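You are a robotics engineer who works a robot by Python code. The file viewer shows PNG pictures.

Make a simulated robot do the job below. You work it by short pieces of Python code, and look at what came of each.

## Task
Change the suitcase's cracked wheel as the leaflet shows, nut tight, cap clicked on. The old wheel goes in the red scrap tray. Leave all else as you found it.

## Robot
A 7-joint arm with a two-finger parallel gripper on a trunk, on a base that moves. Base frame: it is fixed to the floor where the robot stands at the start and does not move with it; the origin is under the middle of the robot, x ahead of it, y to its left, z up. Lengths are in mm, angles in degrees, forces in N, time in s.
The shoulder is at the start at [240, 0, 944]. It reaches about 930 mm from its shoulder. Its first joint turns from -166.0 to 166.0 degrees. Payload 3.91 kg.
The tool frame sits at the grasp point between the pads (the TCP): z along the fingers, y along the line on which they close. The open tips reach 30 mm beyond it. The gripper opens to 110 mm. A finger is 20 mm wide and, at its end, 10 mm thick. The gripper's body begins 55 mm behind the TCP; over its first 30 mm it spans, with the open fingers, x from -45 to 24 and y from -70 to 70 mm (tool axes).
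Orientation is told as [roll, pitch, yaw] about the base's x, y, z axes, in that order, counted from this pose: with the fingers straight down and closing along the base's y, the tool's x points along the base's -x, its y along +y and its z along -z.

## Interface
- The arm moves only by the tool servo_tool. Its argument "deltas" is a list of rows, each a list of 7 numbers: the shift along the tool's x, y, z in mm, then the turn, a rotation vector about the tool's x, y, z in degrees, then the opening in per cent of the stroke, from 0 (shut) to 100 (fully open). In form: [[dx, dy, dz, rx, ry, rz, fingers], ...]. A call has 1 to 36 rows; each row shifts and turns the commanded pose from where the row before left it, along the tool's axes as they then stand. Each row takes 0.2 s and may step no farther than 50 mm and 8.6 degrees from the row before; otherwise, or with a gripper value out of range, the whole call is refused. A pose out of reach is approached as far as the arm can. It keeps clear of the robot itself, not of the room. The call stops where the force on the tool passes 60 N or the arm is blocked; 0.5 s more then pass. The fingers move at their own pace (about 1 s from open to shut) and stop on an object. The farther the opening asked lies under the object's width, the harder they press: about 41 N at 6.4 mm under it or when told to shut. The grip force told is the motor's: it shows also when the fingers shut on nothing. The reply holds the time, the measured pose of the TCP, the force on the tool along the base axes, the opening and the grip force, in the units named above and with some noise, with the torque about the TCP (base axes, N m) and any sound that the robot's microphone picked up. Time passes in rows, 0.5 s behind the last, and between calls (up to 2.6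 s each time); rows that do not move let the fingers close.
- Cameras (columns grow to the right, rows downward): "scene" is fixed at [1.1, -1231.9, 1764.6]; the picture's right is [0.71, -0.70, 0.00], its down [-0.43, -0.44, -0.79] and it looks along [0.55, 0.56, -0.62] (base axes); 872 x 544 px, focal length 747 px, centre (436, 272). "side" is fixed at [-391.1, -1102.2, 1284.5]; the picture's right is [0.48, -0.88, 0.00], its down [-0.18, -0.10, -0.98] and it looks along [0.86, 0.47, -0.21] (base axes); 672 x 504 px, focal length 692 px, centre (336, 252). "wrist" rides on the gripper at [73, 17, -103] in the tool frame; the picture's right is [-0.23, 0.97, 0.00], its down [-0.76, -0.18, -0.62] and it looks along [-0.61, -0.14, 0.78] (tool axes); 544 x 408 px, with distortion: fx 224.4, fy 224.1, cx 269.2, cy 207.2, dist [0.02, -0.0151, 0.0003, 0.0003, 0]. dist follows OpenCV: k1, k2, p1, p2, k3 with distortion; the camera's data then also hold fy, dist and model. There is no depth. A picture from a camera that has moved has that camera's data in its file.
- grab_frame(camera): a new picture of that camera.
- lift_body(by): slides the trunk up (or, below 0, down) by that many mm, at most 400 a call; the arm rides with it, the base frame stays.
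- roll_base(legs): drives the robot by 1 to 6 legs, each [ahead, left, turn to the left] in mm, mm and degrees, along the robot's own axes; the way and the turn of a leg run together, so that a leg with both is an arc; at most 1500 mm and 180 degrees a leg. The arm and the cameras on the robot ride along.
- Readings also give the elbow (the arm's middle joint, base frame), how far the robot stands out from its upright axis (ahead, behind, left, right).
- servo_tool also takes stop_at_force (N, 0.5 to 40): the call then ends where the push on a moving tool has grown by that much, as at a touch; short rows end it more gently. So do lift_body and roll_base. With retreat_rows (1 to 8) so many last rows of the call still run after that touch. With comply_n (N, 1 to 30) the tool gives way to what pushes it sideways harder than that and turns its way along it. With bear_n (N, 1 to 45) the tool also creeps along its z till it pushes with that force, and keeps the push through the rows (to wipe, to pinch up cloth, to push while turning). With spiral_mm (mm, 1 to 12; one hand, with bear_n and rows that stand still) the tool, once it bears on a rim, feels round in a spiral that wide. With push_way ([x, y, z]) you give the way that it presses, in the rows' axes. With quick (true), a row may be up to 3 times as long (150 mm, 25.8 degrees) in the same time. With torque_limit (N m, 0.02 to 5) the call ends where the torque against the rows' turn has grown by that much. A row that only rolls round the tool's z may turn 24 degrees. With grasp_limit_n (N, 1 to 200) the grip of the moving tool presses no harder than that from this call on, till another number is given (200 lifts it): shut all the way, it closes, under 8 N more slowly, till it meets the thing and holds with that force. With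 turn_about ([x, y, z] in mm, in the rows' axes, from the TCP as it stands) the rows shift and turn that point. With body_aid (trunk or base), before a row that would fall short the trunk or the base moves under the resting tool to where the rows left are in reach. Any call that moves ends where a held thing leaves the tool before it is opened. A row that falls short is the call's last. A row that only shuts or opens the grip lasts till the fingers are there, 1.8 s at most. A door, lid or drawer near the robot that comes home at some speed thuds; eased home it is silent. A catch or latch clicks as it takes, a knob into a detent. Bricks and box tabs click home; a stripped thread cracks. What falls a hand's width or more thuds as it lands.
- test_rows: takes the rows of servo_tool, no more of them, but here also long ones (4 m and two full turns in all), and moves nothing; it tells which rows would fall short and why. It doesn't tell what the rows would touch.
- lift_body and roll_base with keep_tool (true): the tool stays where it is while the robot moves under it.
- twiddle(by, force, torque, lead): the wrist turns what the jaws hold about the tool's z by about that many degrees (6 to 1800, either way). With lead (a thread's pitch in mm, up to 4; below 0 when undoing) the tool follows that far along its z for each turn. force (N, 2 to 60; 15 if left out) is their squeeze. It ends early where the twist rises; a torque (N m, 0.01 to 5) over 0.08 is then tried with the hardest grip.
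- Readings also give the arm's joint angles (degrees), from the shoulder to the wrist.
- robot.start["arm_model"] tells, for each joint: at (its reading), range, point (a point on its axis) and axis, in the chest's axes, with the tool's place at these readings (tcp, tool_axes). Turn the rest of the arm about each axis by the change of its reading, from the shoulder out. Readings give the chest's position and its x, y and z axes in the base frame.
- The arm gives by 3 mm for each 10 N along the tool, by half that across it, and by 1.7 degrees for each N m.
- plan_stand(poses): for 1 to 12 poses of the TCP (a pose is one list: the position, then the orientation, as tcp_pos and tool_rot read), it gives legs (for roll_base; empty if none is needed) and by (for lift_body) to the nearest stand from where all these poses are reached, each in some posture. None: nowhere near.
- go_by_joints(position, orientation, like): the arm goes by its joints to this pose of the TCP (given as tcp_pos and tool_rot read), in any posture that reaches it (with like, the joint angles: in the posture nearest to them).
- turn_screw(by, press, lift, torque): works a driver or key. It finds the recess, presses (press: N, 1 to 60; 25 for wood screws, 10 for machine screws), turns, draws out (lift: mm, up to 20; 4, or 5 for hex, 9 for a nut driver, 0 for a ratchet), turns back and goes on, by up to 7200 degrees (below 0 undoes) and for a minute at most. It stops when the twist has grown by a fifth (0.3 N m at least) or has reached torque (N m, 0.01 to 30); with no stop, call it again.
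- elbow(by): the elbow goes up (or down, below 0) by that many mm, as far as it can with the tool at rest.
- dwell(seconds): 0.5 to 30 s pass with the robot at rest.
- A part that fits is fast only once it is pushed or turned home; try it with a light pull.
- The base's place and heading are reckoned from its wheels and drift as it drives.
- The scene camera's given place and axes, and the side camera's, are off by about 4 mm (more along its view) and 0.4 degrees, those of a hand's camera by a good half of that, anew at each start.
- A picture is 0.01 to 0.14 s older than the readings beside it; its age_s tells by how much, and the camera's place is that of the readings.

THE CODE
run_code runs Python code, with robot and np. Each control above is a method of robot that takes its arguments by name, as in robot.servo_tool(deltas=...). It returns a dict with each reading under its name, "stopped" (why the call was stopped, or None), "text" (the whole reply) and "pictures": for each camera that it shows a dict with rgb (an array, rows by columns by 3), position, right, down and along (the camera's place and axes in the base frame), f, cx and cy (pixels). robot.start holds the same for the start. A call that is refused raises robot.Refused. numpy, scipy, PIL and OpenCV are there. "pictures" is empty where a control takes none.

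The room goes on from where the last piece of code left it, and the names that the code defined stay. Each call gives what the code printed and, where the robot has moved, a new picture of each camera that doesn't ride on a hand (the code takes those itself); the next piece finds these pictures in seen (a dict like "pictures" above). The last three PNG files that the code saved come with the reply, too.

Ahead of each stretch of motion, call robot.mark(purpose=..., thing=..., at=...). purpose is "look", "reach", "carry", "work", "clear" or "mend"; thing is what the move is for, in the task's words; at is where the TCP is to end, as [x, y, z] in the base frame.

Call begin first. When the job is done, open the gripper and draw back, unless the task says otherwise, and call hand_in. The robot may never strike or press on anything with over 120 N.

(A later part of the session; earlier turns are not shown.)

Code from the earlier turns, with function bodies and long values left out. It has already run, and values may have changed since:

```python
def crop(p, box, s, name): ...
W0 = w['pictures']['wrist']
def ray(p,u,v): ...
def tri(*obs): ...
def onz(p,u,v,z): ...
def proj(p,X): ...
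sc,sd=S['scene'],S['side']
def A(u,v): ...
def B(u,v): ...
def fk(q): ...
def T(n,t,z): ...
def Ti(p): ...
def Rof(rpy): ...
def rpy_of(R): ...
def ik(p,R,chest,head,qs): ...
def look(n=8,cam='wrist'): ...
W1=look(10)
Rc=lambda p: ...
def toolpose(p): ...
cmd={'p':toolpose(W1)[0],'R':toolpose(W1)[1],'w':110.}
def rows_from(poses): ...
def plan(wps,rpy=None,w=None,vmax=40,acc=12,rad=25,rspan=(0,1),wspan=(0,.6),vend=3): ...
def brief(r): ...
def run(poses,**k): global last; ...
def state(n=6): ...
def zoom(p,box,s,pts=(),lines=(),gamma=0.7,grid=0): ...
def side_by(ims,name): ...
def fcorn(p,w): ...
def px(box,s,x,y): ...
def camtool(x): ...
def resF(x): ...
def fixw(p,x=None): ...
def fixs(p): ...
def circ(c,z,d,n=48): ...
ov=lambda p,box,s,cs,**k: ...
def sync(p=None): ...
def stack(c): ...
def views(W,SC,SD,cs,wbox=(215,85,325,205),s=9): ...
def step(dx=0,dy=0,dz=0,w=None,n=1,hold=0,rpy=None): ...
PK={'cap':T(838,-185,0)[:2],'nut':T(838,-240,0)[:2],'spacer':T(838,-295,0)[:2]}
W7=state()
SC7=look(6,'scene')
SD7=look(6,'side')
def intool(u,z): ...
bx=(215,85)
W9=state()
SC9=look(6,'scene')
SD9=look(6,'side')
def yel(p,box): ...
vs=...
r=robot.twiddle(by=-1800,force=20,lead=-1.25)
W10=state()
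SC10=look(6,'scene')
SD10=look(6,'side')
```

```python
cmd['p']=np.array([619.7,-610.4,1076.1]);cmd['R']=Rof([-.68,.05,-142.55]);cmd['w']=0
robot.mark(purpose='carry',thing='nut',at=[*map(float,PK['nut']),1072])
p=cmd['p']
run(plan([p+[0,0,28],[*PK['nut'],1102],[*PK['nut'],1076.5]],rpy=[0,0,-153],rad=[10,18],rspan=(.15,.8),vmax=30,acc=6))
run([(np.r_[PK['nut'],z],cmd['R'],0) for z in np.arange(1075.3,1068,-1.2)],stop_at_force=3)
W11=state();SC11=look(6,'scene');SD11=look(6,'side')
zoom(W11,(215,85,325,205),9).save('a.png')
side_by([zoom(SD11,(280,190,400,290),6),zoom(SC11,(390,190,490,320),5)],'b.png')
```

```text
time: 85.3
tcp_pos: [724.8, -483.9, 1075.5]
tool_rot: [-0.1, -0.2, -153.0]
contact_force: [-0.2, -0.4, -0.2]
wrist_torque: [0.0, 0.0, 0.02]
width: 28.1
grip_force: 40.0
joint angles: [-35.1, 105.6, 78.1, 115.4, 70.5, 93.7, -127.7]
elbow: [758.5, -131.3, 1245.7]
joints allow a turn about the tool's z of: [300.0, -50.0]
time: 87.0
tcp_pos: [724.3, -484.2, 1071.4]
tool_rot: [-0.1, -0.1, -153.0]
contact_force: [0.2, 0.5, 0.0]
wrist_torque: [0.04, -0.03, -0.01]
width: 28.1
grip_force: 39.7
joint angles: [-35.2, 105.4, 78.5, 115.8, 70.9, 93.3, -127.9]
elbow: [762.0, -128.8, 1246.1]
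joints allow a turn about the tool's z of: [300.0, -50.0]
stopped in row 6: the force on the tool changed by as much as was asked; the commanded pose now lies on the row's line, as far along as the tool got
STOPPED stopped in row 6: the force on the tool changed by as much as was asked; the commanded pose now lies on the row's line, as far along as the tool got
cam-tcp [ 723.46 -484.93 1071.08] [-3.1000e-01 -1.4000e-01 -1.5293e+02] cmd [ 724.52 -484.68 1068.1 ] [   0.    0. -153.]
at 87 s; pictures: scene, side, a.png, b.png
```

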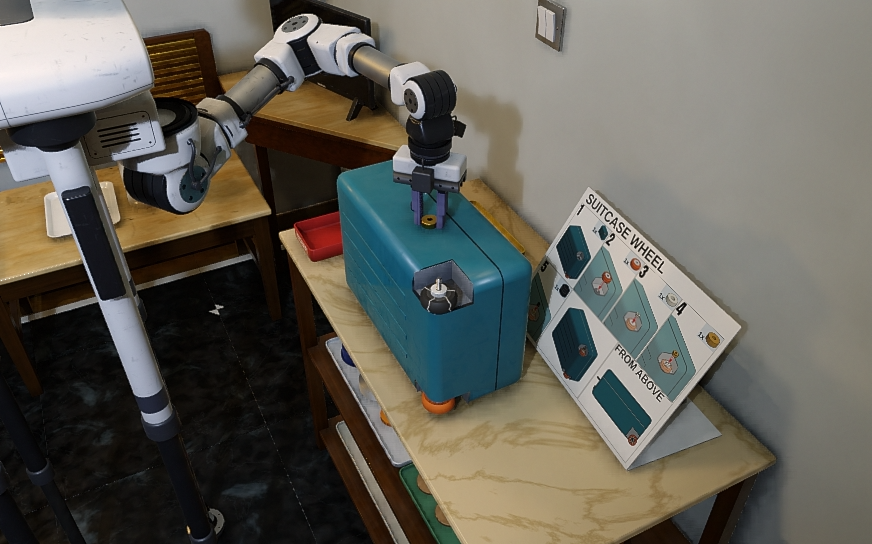

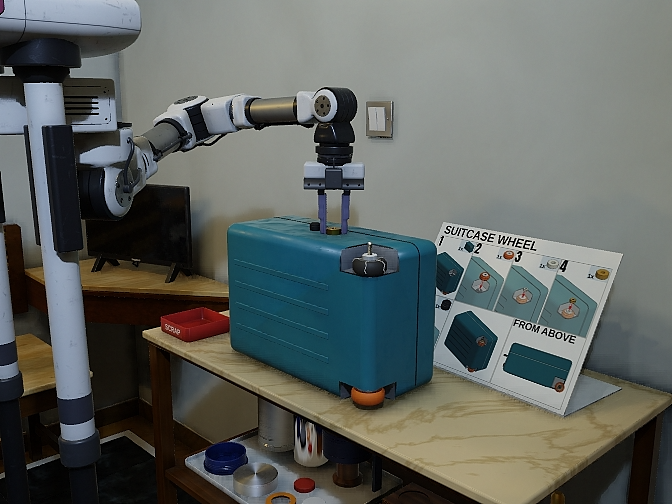

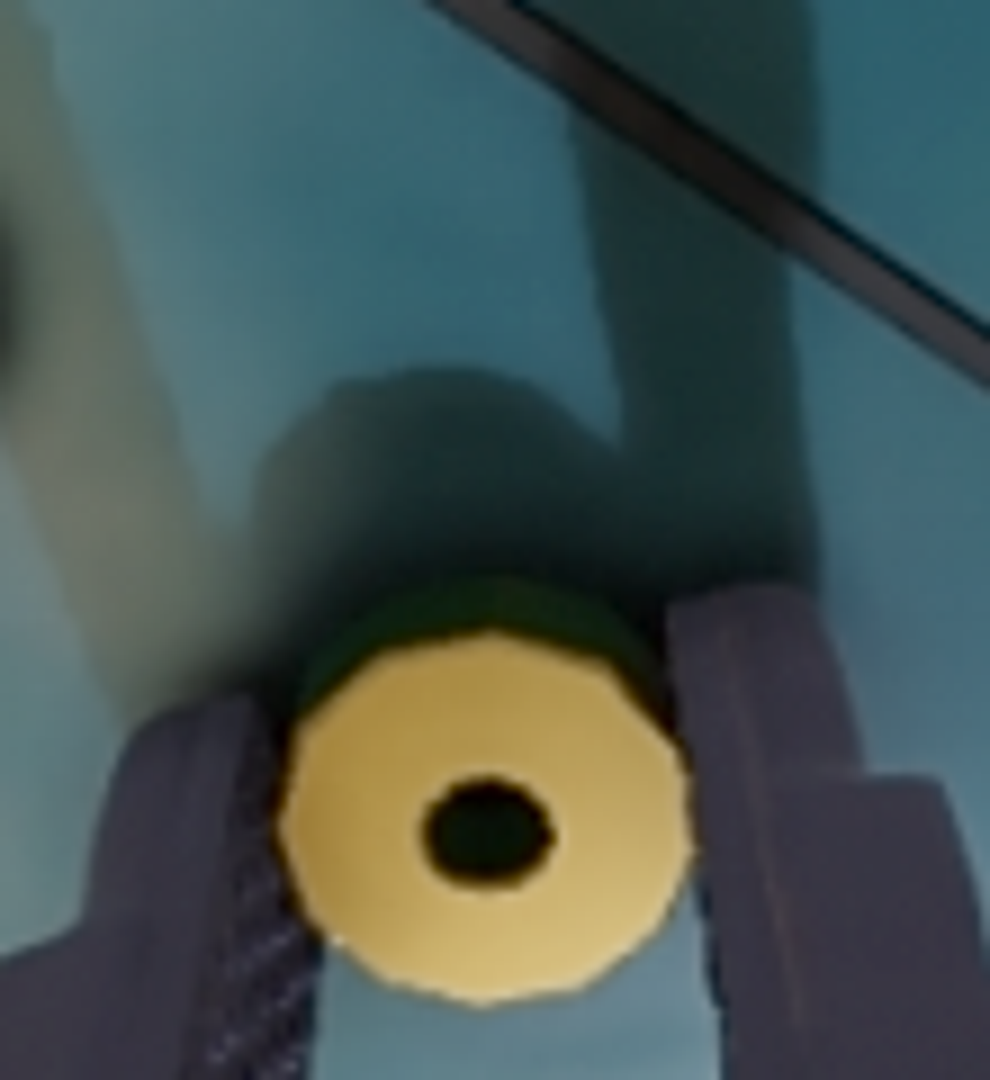

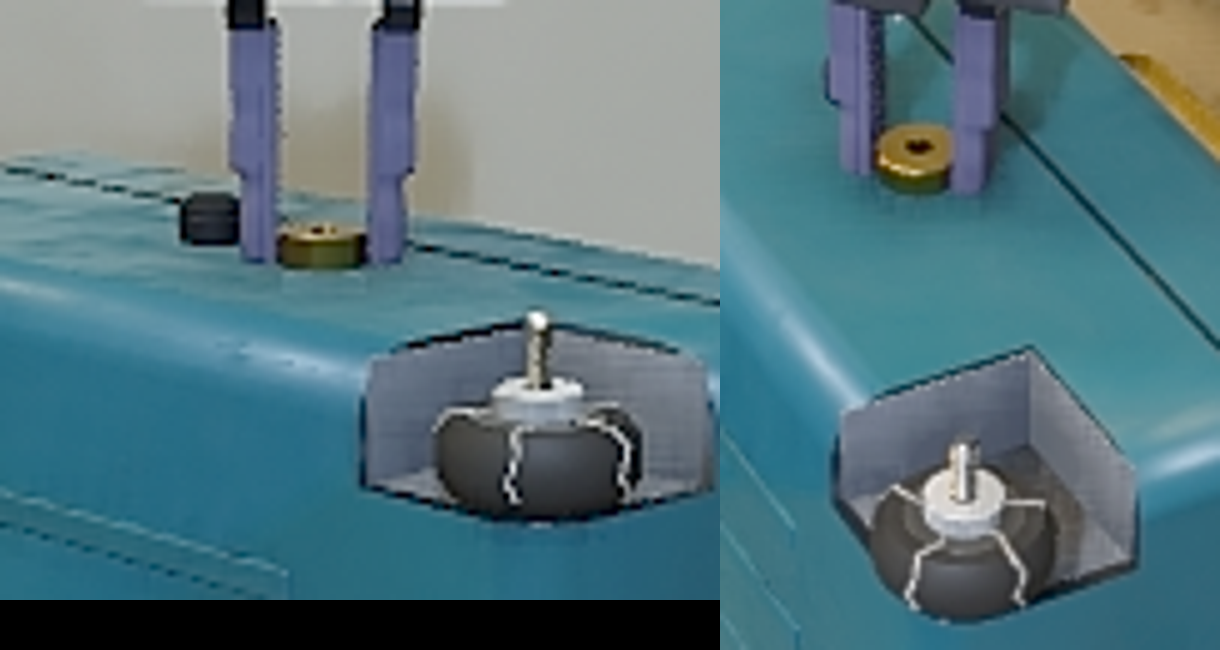

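```python
cmd['p']=np.r_[PK['nut'],1071.2];NUTPARK=cmd['p'].copy()
robot.mark(purpose='clear',thing='nut',at=[*map(float,PK['nut']),1100])
run(step(w=39))
AX2=np.array([619.0,-610.4])
robot.mark(purpose='reach',thing='spacer',at=[*map(float,AX2),1058.5])
run(plan([[*PK['nut'],1102],[*AX2,1104],[*AX2,1059.3]],rad=14,vmax=30,acc=9))
W12=state();SC12=look(6,'scene');SD12=look(6,'side')
views(W12,SC12,SD12,[])
```

```text
time: 87.8
tcp_pos: [723.3, -485.7, 1071.9]
tool_rot: [-0.1, -0.1, -153.0]
contact_force: [-0.4, 0.1, 0.2]
mean force: [-0.07, 0.03, 0.4]
wrist_torque: [0.0, 0.02, -0.01]
width: 39.1
grip_force: 0.0
joint angles: [-35.1, 105.4, 78.6, 115.9, 70.9, 93.3, -128.0]
elbow: [757.8, -125.6, 1244.8]
joints allow a turn about the tool's z of: [300.0, -50.0]
time: 90.7
tcp_pos: [617.8, -611.9, 1059.7]
tool_rot: [-0.1, -0.2, -153.0]
contact_force: [0.2, 0.7, 0.8]
wrist_torque: [-0.01, 0.02, -0.02]
width: 39.1
grip_force: 0.0
joint angles: [-10.4, 109.1, 85.3, 108.6, 70.1, 88.2, -143.8]
elbow: [753.5, -273.2, 1264.5]
joints allow a turn about the tool's z of: [320.0, -30.0]
cam-tcp [ 616.96 -611.71 1059.03] [  -0.29   -0.19 -152.76] cmd [ 619.  -610.4 1059.3] [   0.    0. -153.]
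at 91 s; pictures: scene, side, a.png, b.png
```

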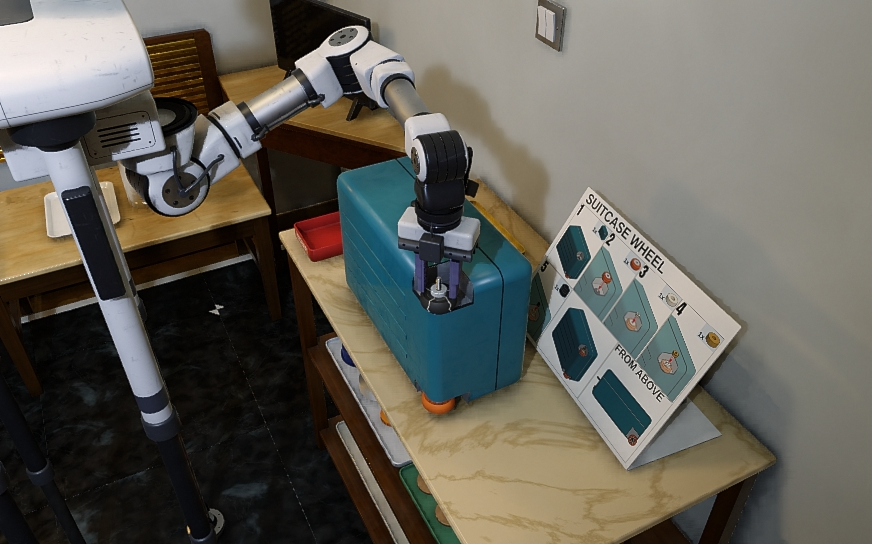

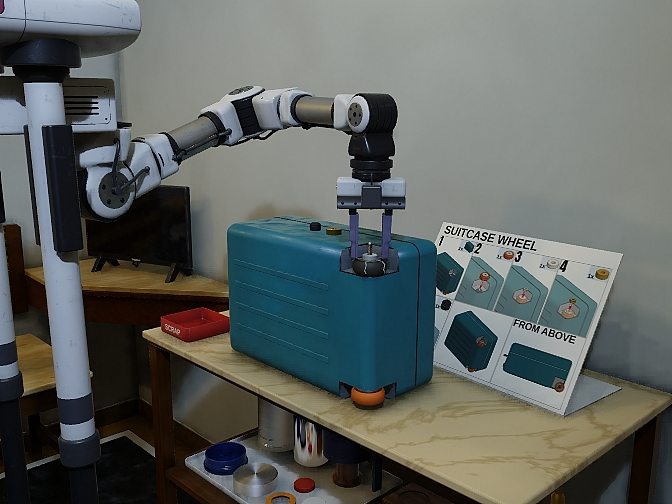

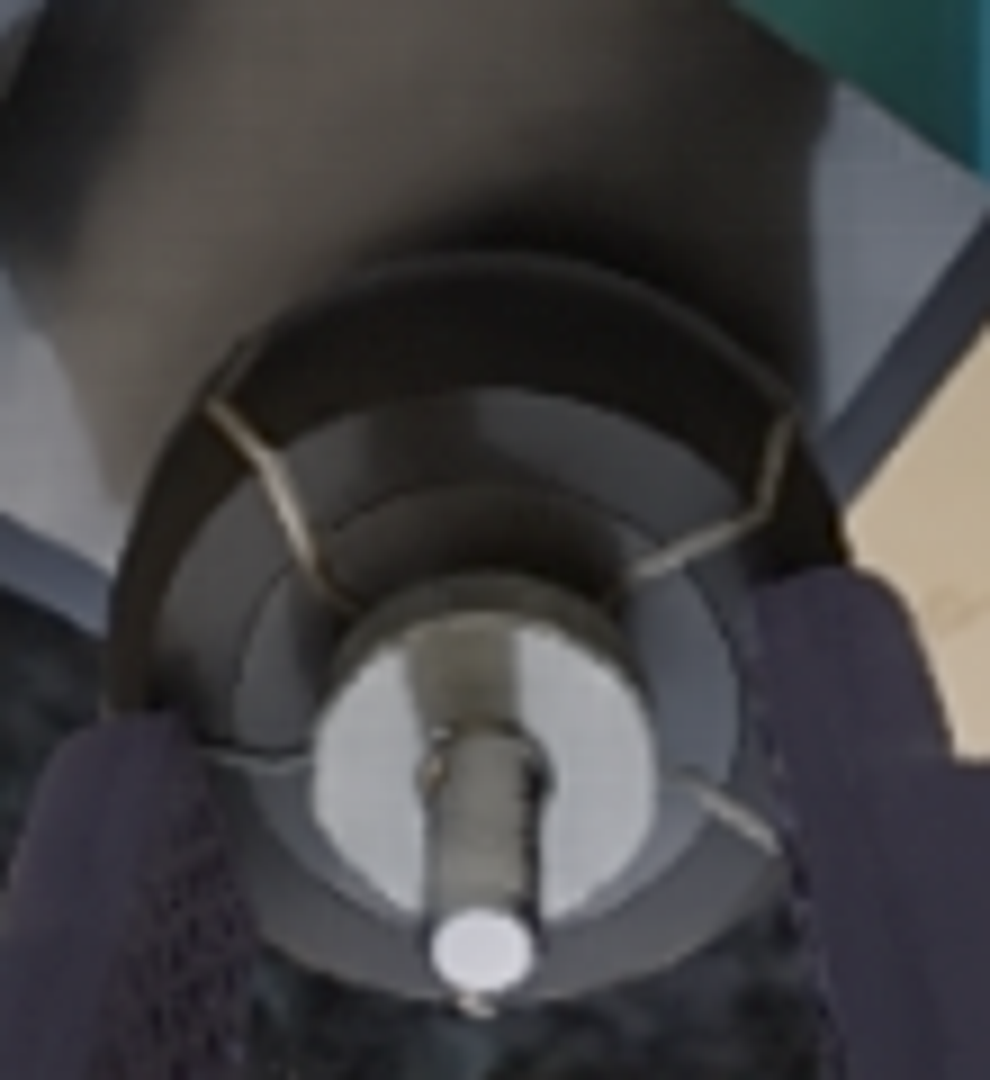

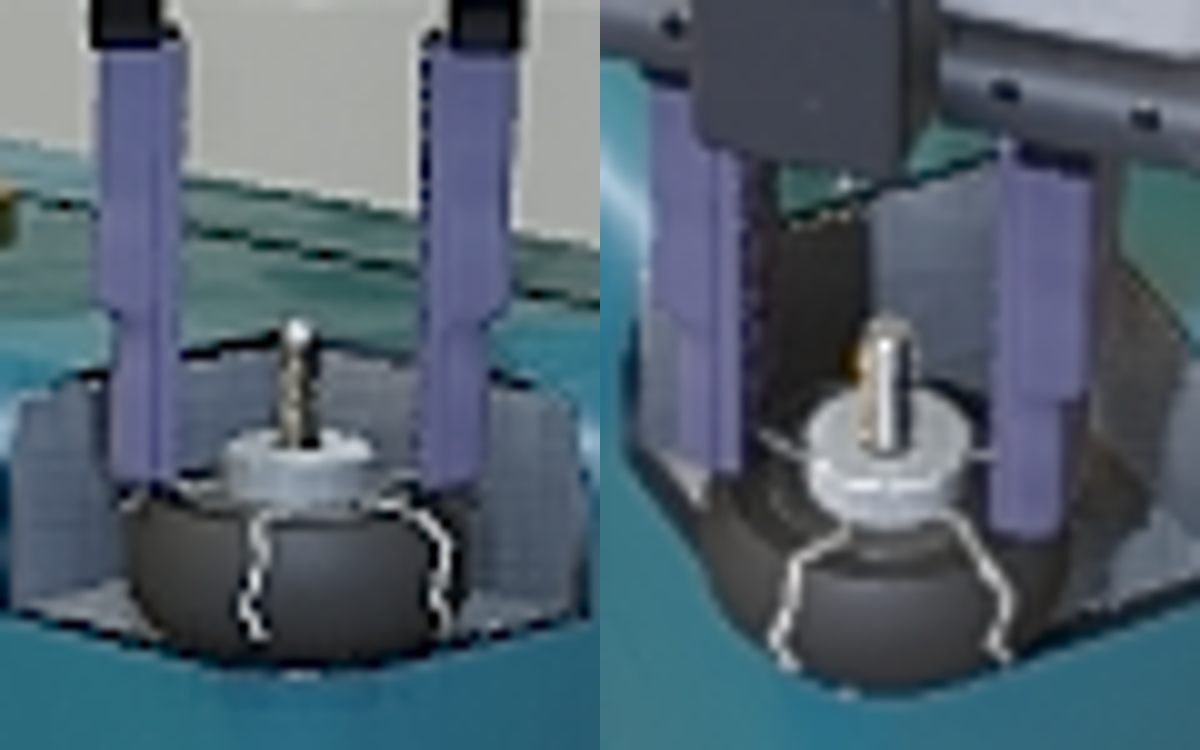

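```python
a1=intool(px(bx,9,482,950),3.9);a2=intool(px(bx,9,485,783),24.3);print(a1,a2)
d=(a1+a2)/2
assert np.abs(d[:2]).max()<3
run(step(d[0],d[1],1.0,w=0,hold=2))
SPGRIP=cmd['p'].copy()
W13=state();SC13=look(6,'scene');SD13=look(6,'side')
views(W13,SC13,SD13,[])
```

```text
[2.06 0.12 3.9 ] [ 2.3   0.27 24.3 ]
time: 91.7
tcp_pos: [619.8, -611.1, 1057.7]
tool_rot: [-0.1, -0.2, -153.0]
contact_force: [0.2, -0.6, 0.3]
mean force: [0.13, -0.11, -0.07]
wrist_torque: [0.0, -0.01, -0.02]
width: 23.9
grip_force: 40.4
joint angles: [-10.8, 109.0, 85.4, 108.6, 70.2, 88.2, -143.4]
elbow: [750.6, -272.3, 1262.0]
joints allow a turn about the tool's z of: [320.0, -30.0]
cam-tcp [ 620.23 -611.05 1058.69] [  -0.18   -0.18 -152.87] cmd [ 621.03 -609.58 1058.3 ] [   0.    0. -153.]
at 92 s; pictures: scene, side, a.png, b.png
```

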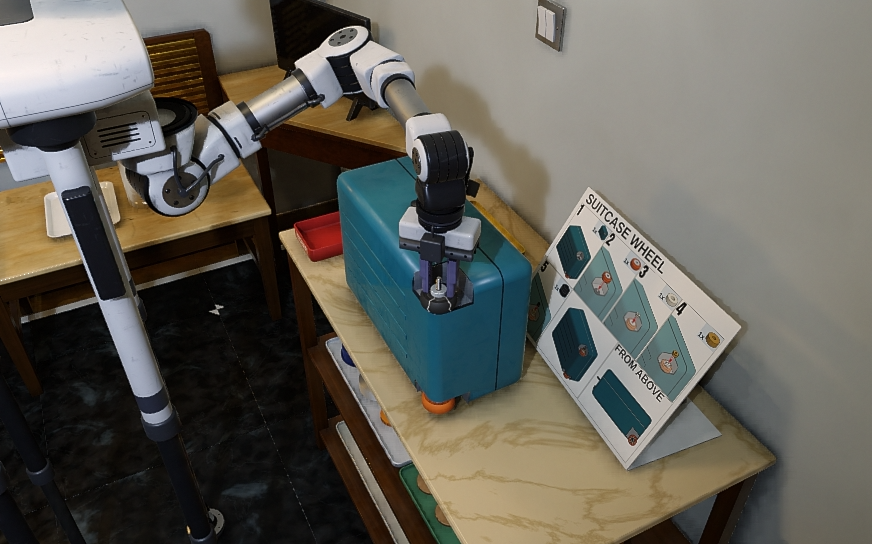

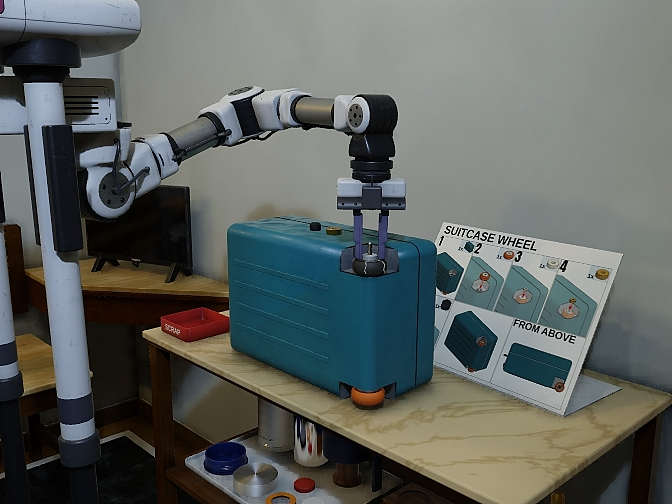

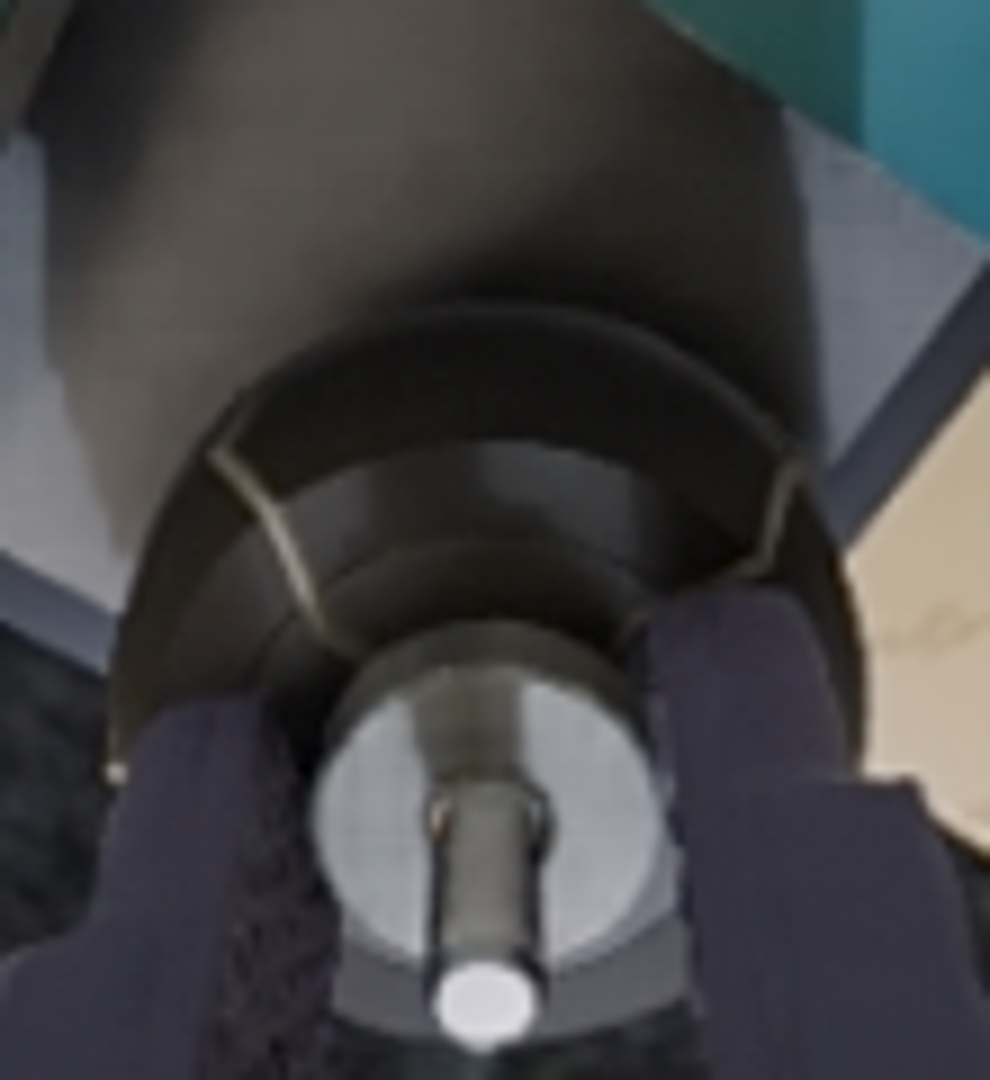

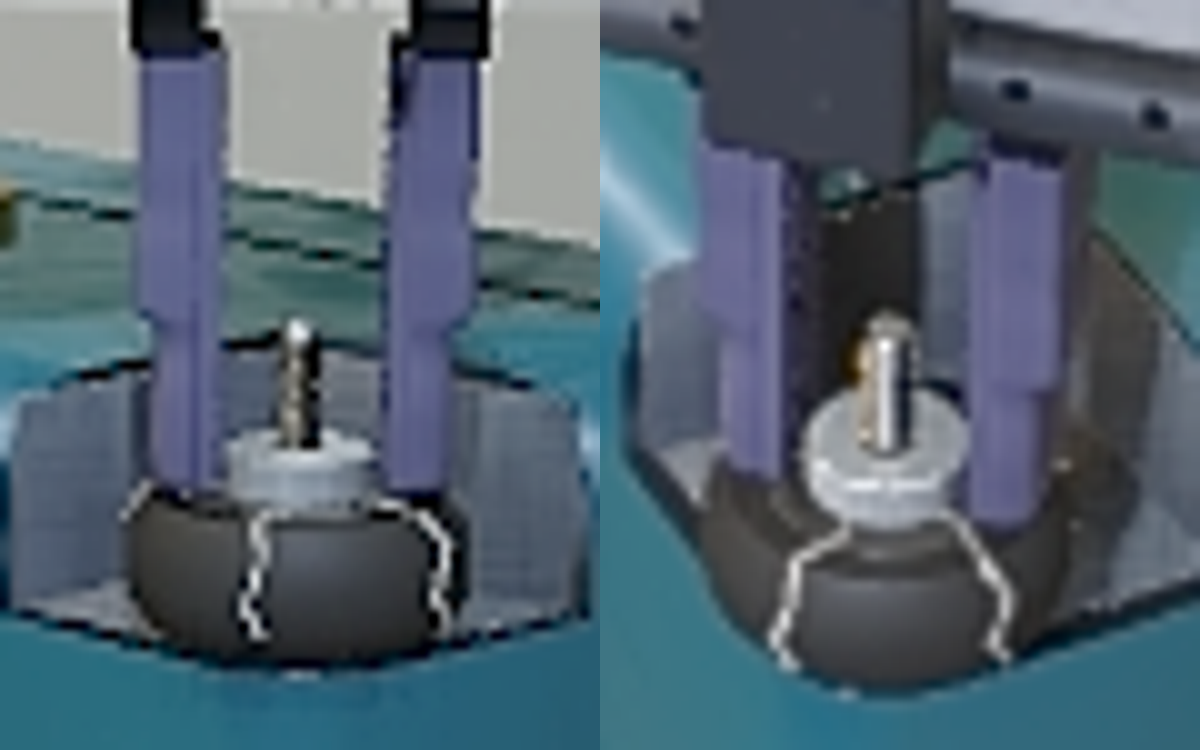

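```python
off=np.array([-1.2,-1.4,0]);cmd['p']=cmd['p']+off;SPGRIP=cmd['p'].copy();NUTPARK=NUTPARK+off
robot.mark(purpose='carry',thing='spacer',at=[*map(float,PK['spacer']),1071])
p=cmd['p']
run(plan([p+[0,0,46],[*PK['spacer'],1102],[*PK['spacer'],1075.5]],rad=[10,18],vmax=22,acc=6))
run([(np.r_[PK['spacer'],z],cmd['R'],0) for z in np.arange(1074.3,1067,-1.2)],stop_at_force=3)
W14=state();SC14=look(6,'scene');SD14=look(6,'side')
zoom(W14,(215,85,325,205),9).save('a.png')
side_by([zoom(SD14,(280,190,400,290),6),zoom(SC14,(390,190,490,320),5)],'b.png')
```

```text
time: 94.4
tcp_pos: [708.3, -538.0, 1076.1]
tool_rot: [-0.1, -0.2, -153.0]
contact_force: [-0.7, 0.9, -0.5]
wrist_torque: [0.03, -0.03, 0.01]
width: 23.8
grip_force: 40.8
joint angles: [-26.4, 107.8, 81.1, 110.2, 70.0, 91.9, -130.7]
elbow: [763.7, -181.3, 1257.3]
joints allow a turn about the tool's z of: [300.0, -40.0]
time: 96.3
tcp_pos: [707.2, -537.8, 1069.9]
tool_rot: [-0.1, -0.2, -153.0]
contact_force: [-0.6, 0.2, 0.8]
wrist_torque: [0.01, -0.03, 0.0]
width: 23.8
grip_force: 40.7
joint angles: [-26.4, 106.9, 81.2, 110.7, 70.8, 92.0, -131.1]
elbow: [764.4, -178.4, 1252.2]
joints allow a turn about the tool's z of: [300.0, -40.0]
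stopped in row 7: the force on the tool changed by as much as was asked; the commanded pose now lies on the row's line, as far along as the tool got
STOPPED stopped in row 7: the force on the tool changed by as much as was asked; the commanded pose now lies on the row's line, as far along as the tool got
cam-tcp [ 707.07 -536.03 1071.37] [  -0.24   -0.24 -152.92] cmd [ 707.7  -537.05 1067.1 ] [   0.    0. -153.]
at 96 s; pictures: scene, side, a.png, b.png
```

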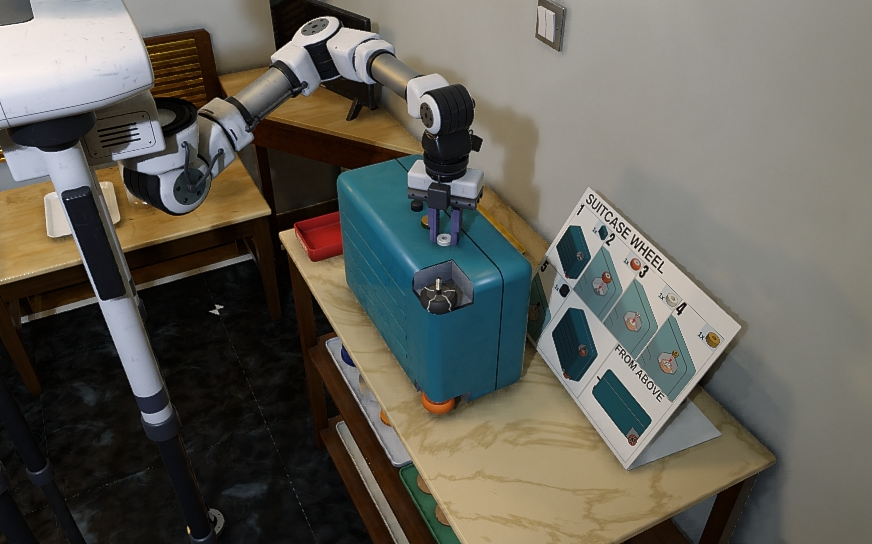

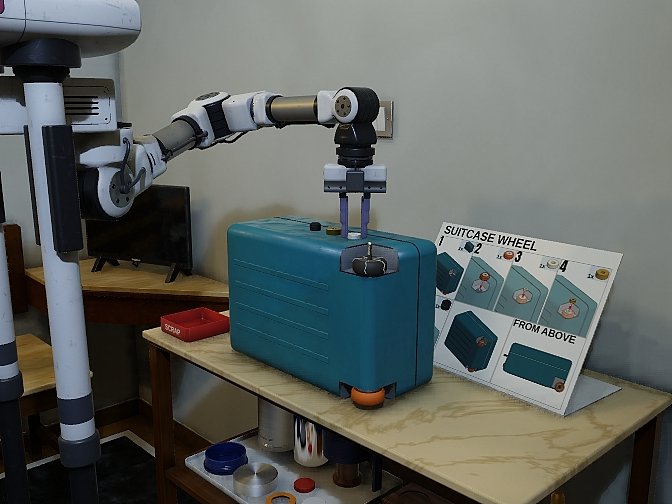

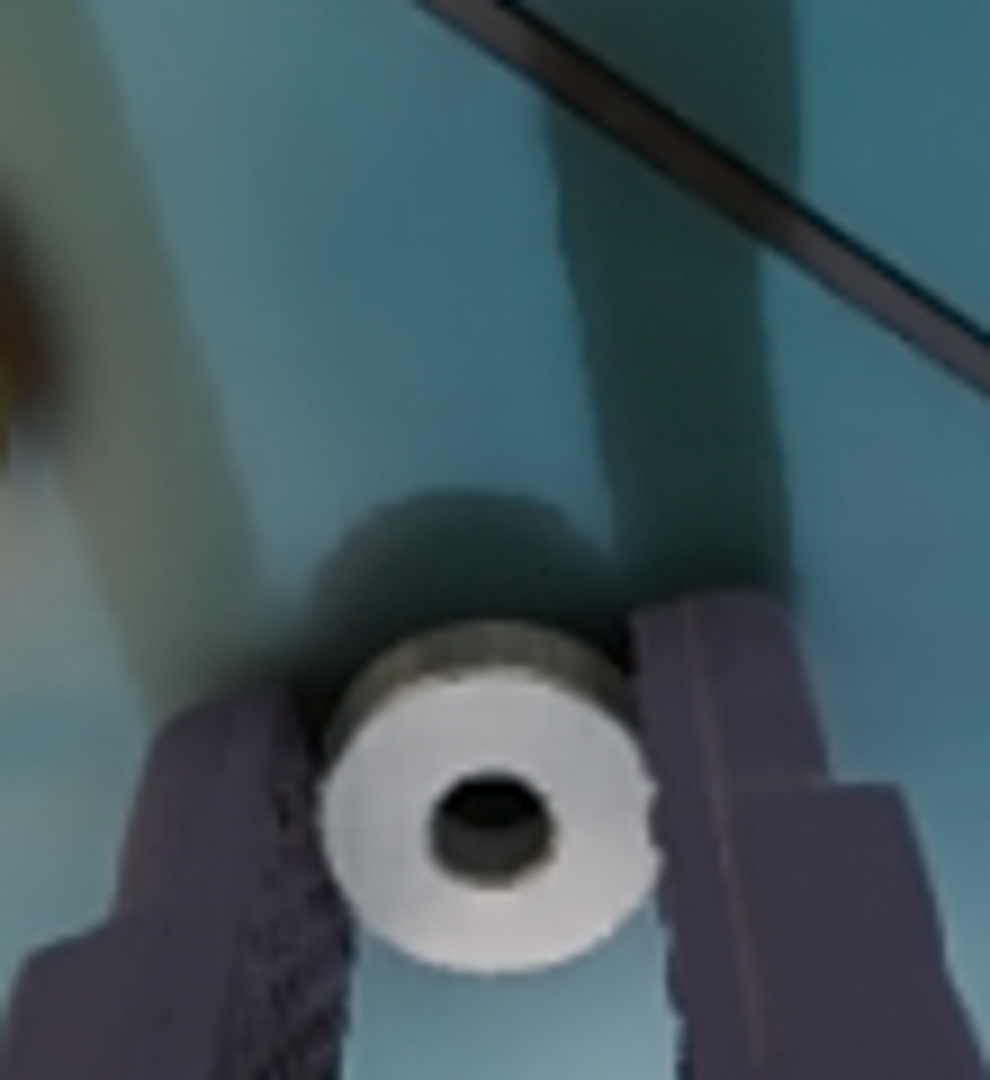

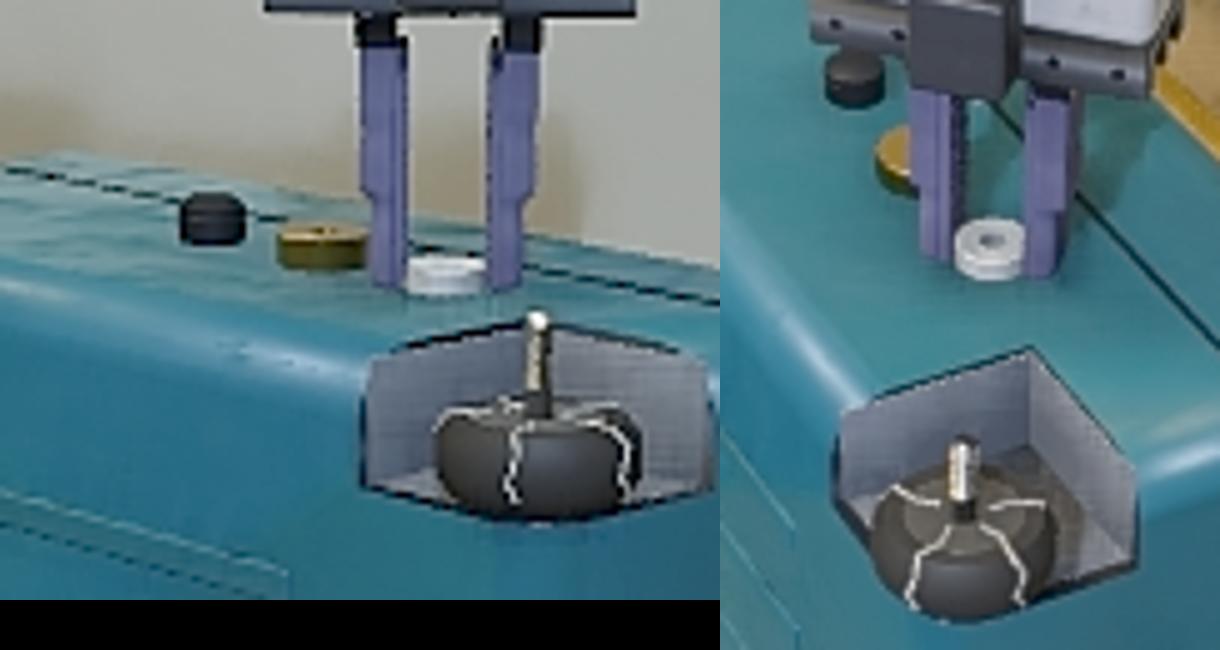

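```python
cmd['p']=np.r_[PK['spacer'],1070.6];SPPARK=cmd['p'].copy()
robot.mark(purpose='clear',thing='spacer',at=[*map(float,PK['spacer']),1100])
run(step(w=35))
AX2=np.array([619.0,-611.0])
robot.mark(purpose='reach',thing='cracked wheel',at=[*map(float,AX2),1037])
run(plan([[*PK['spacer'],1102],[*AX2,1104],[*AX2,1037]],w=68,wspan=(.14,1),rad=14,vmax=22,acc=7))
W15=state();SC15=look(6,'scene');SD15=look(6,'side')
views(W15,SC15,SD15,[],wbox=(195,95,345,225),s=8)
```

```text
time: 97.0
tcp_pos: [707.2, -537.8, 1069.9]
tool_rot: [-0.1, -0.2, -153.0]
contact_force: [0.5, -1.1, -0.7]
mean force: [-0.08, 0.11, 0.3]
wrist_torque: [0.01, 0.01, 0.0]
width: 34.6
grip_force: 0.1
joint angles: [-26.4, 106.9, 81.2, 110.7, 70.8, 92.0, -131.1]
elbow: [764.4, -178.4, 1252.2]
joints allow a turn about the tool's z of: [300.0, -40.0]
time: 99.9
tcp_pos: [618.2, -610.6, 1037.1]
tool_rot: [0.1, -0.2, -152.9]
contact_force: [-1.0, 0.0, 0.8]
wrist_torque: [0.0, -0.02, -0.02]
width: 67.6
grip_force: 0.0
joint angles: [-10.5, 107.7, 87.3, 109.9, 72.5, 86.4, -144.4]
elbow: [755.0, -274.8, 1251.0]
joints allow a turn about the tool's z of: [320.0, -30.0]
cam-tcp [ 618.08 -611.26 1037.21] [ 1.0000e-01 -1.1000e-01 -1.5284e+02] cmd [ 619. -611. 1037.] [   0.    0. -153.]
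at 100 s; pictures: scene, side, a.png, b.png
```

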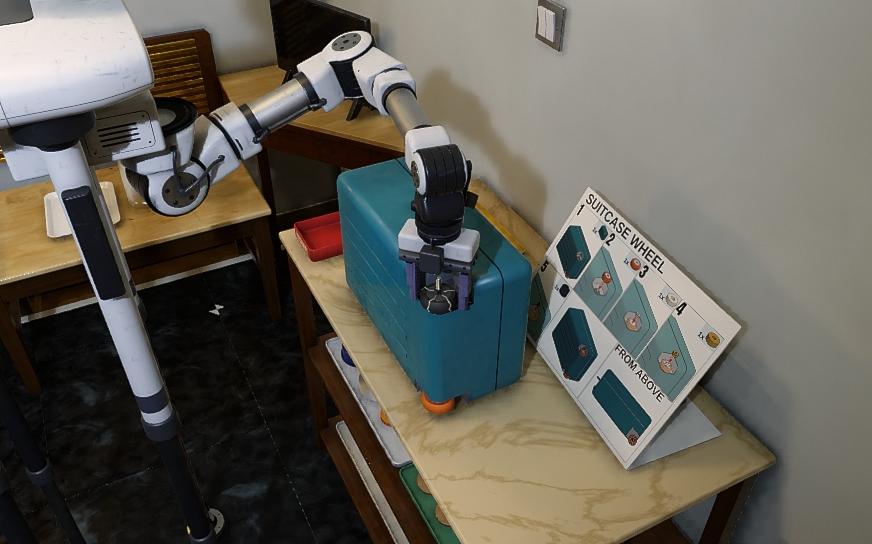

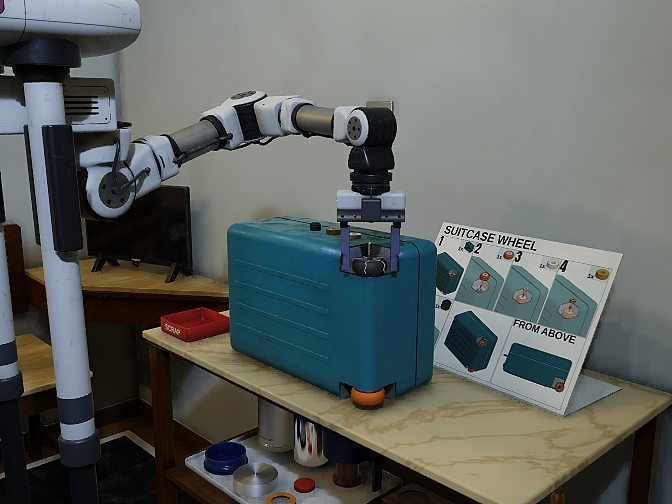

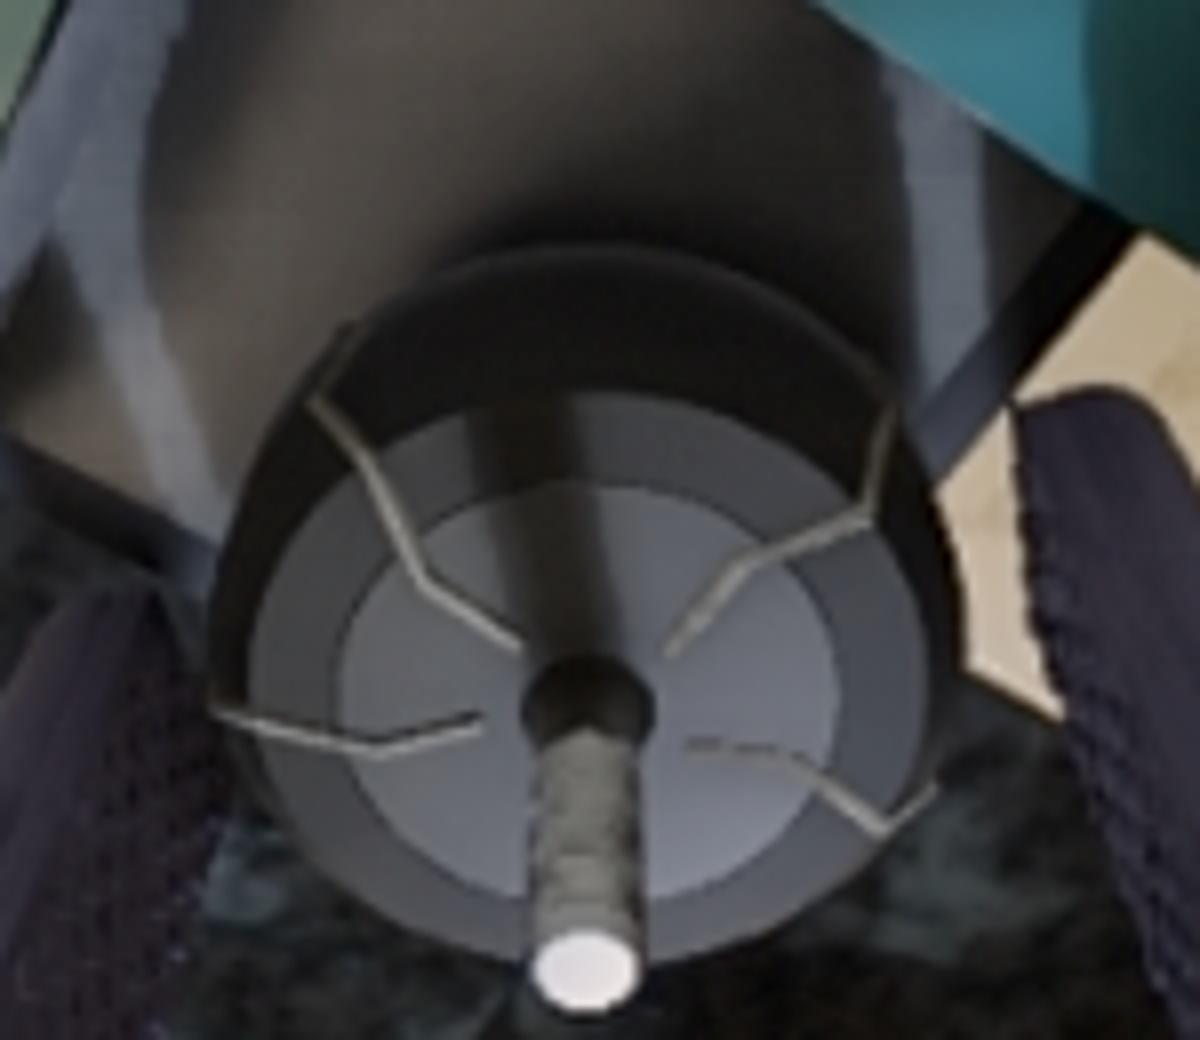

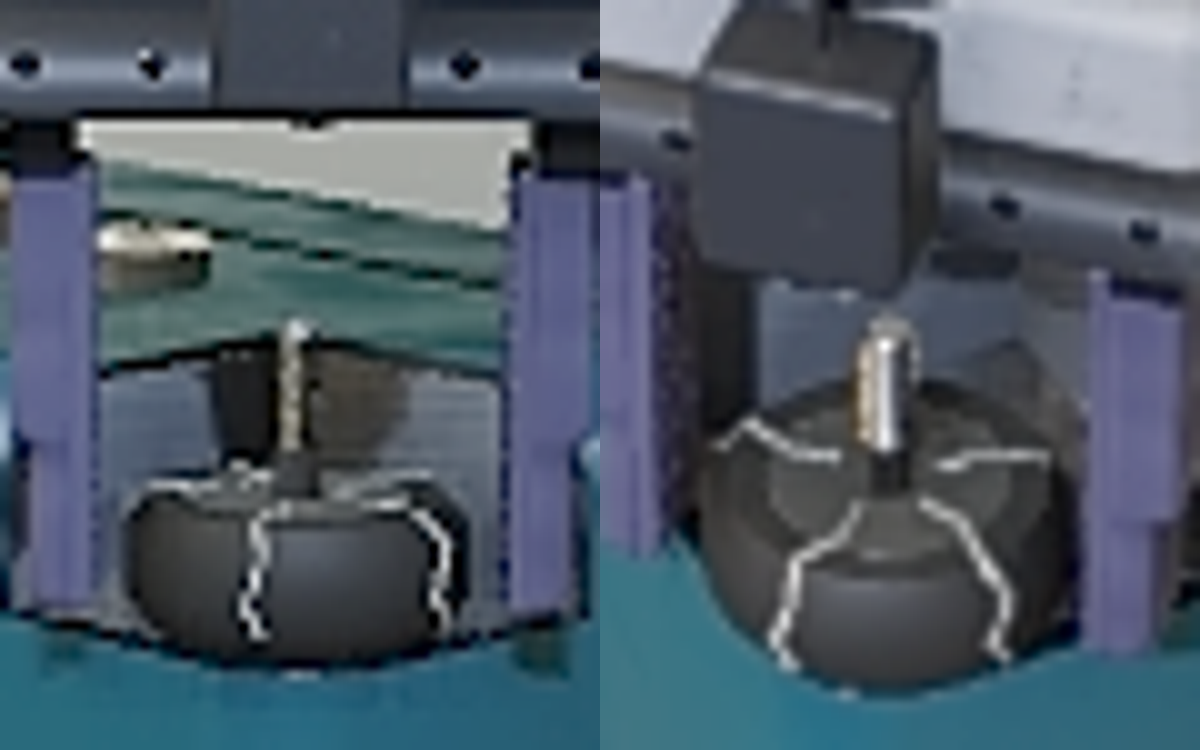

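```python
bw=(195,95)
a1=intool(px(bw,8,586,970),1037.1-1055.4);a2=intool(px(bw,8,588,710),1037.1-1027);print(a1,a2)
print('bore',np.linalg.norm(intool(px(bw,8,520,710),10)-intool(px(bw,8,657,710),10)),'hub',np.linalg.norm(intool(px(bw,8,338,700),10)-intool(px(bw,8,840,700),10)),'axle',np.linalg.norm(intool(px(bw,8,528,900),-12)-intool(px(bw,8,650,900),-12)))
d=(a1+a2)/2
assert np.abs(d[:2]).max()<3
run(step(d[0],d[1],0,w=0,hold=2))
WHGRIP=cmd['p'].copy()
W16=state()
zoom(W16,(195,95,345,225),8).save('a.png')
print('red tray',[Ti(onz(fixw(W1),u/2,v/2,795)) for u,v in [(706,33),(828,4)]],[Ti(onz(fixw(W0),u/2,v/2,795)) for u,v in [(472,250),(592,260),(578,364),(472,357)]])
print([Ti(onz(fixs(sc),270+u/4,140+v/4,795)) for u,v in [(97,335),(160,445)]])
print('table',tri((fixs(sc),279,233),(fixs(sd),143,332),(fixw(W0),312,109)), tri((fixs(sc),627,470),(fixs(sd),564,416)))
print('new',Ti(onz(fixw(W1),349.1,129.6,788)),Ti(onz(fixw(W0),232.5,247,788)))
print('handle',Ti(onz(fixw(W1),339,36,900)),Ti(onz(fixw(W1),339,36,1000)),Ti(onz(fixw(W1),333,70,1030)))
```

```text
[  2.13   0.11 -18.3 ] [ 2.62  0.18 10.1 ]
bore 9.992021817430143 hub 36.42656310990649 axle 7.733692520394123
time: 101.1
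tcp_pos: [620.0, -610.7, 1037.3]
tool_rot: [0.1, -0.2, -153.0]
contact_force: [-0.2, 0.3, -0.1]
mean force: [0.23, 0.09, 0.12]
wrist_torque: [0.0, 0.0, -0.01]
width: 56.8
grip_force: 41.0
joint angles: [-10.8, 107.6, 87.3, 109.8, 72.5, 86.4, -144.0]
elbow: [756.4, -273.8, 1253.3]
joints allow a turn about the tool's z of: [320.0, -30.0]
cam-tcp [ 620.95 -609.55 1036.5 ] [ 8.0000e-02 -1.7000e-01 -1.5288e+02] cmd [ 621.18 -610.05 1037.  ] [   0.    0. -153.]
red tray [array([836.9,  97.1, 795. ]), array([840.7, 220.6, 795. ])] [array([721.2, 113.1, 795. ]), array([720.9, 227.9, 795. ]), array([838.7, 230.9, 795. ]), array([839.7, 112.1, 795. ])]
[array([714.9, 212.7, 795. ]), array([712.6,  98.2, 795. ])]
table (array([735.6,  34. , 753.6]), [4.5, 3.1, 2.0]) (array([ 740. , -917.1,  764.3]), [0.3, 0.3])
new [1085.7   88.5  788. ] [1078.1   99.3  788. ]
handle [855.4  42.6 900. ] [ 847.2   19.7 1000. ] [ 884.2    2.5 1030. ]
at 101 s; pictures: scene, side, a.png
```

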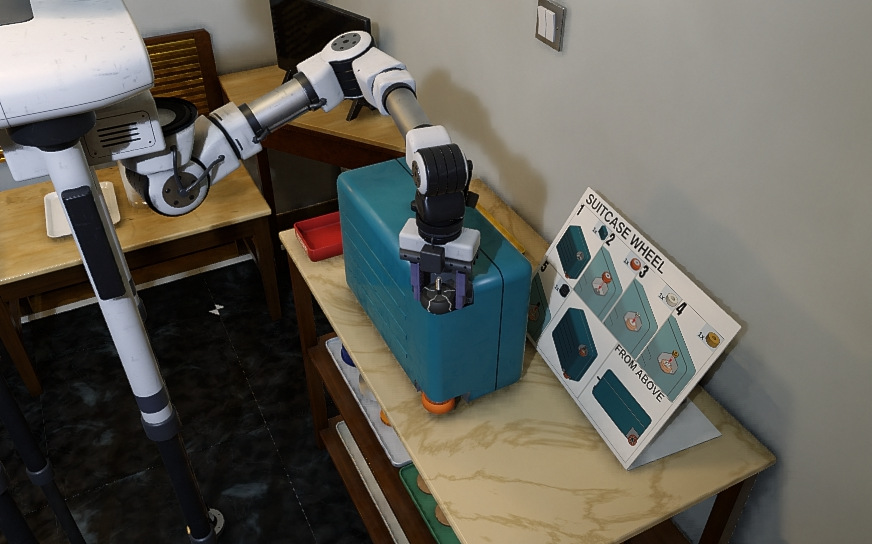

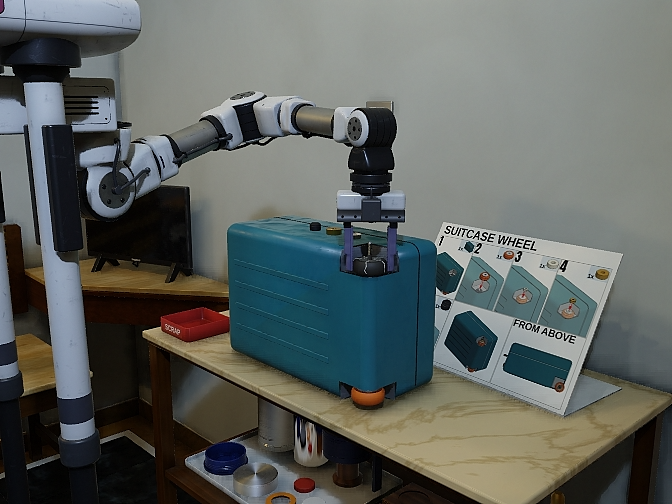

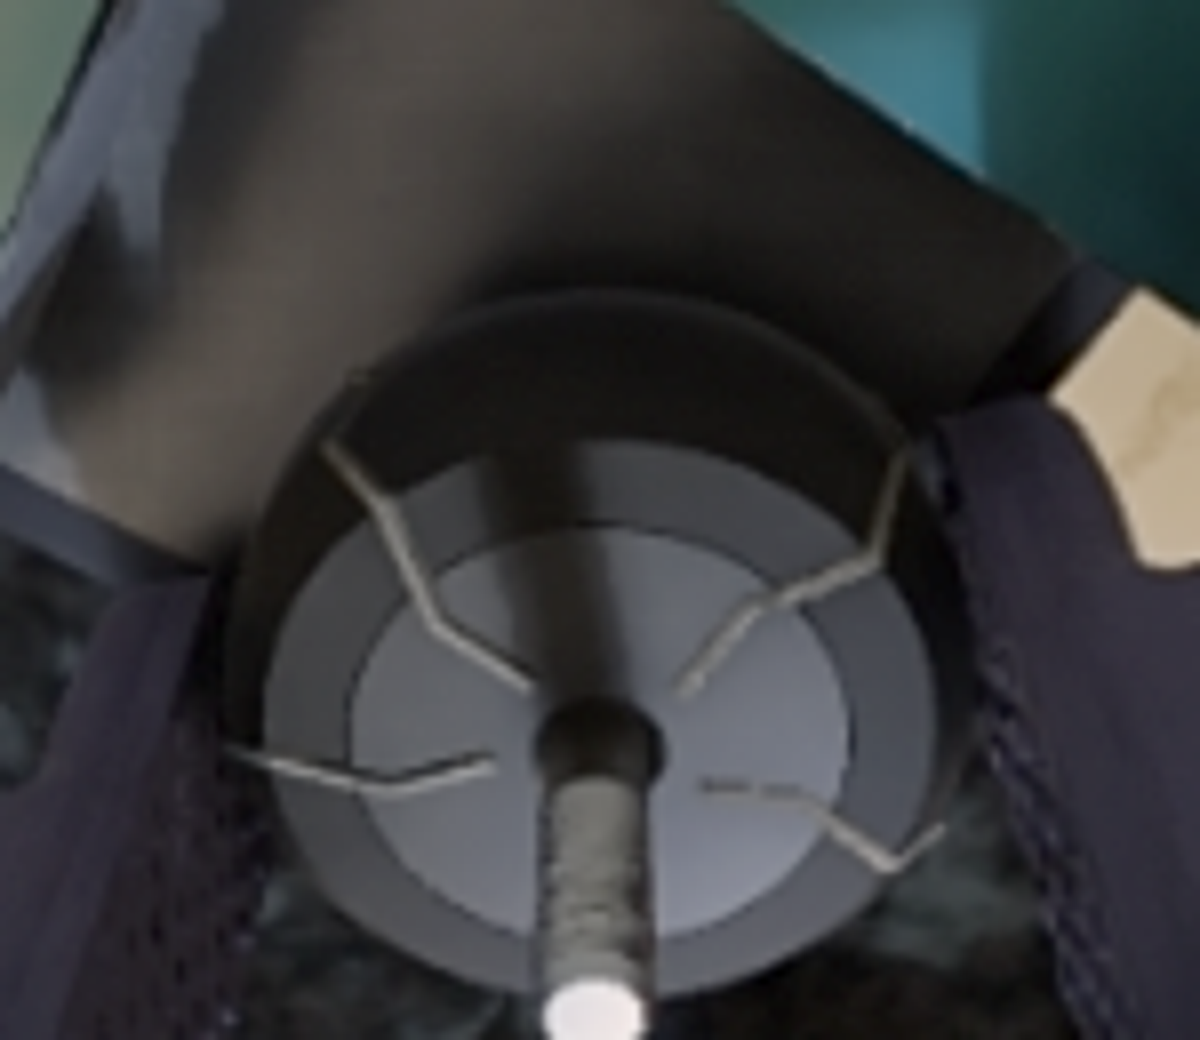

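```python
p=cmd['p']
RT=T(778,160,0)[:2]
ps=plan([p+[0,0,76],[*RT,1108],[*RT,842]],rad=[16,90],vmax=42,acc=7)
print(len(ps));t=robot.test_rows(deltas=rows_from(ps))['text'];print(t)
assert 'every row' in t
robot.mark(purpose='carry',thing='cracked wheel',at=[*map(float,RT),797])
run(ps)
W17=state()
zoom(W17,(0,0,544,408),2).save('a.png')
```

```text
27
every row is in reach
time: 106.9
tcp_pos: [788.8, -84.6, 842.4]
tool_rot: [0.2, -0.2, -153.0]
contact_force: [-0.1, 0.0, -1.2]
wrist_torque: [-0.01, 0.01, -0.06]
width: 56.8
grip_force: 40.9
joint angles: [-97.1, 85.9, 104.3, 124.2, 101.4, 80.5, -73.8]
elbow: [520.2, 149.9, 1111.4]
joints allow a turn about the tool's z of: [240.0, -100.0]
cam-tcp [788.55 -84.97 843.41] [ 1.0000e-01 -1.1000e-01 -1.5293e+02] cmd [789.67 -85.49 842.  ] [   0.    0. -153.]
at 107 s; pictures: scene, side, a.png
```

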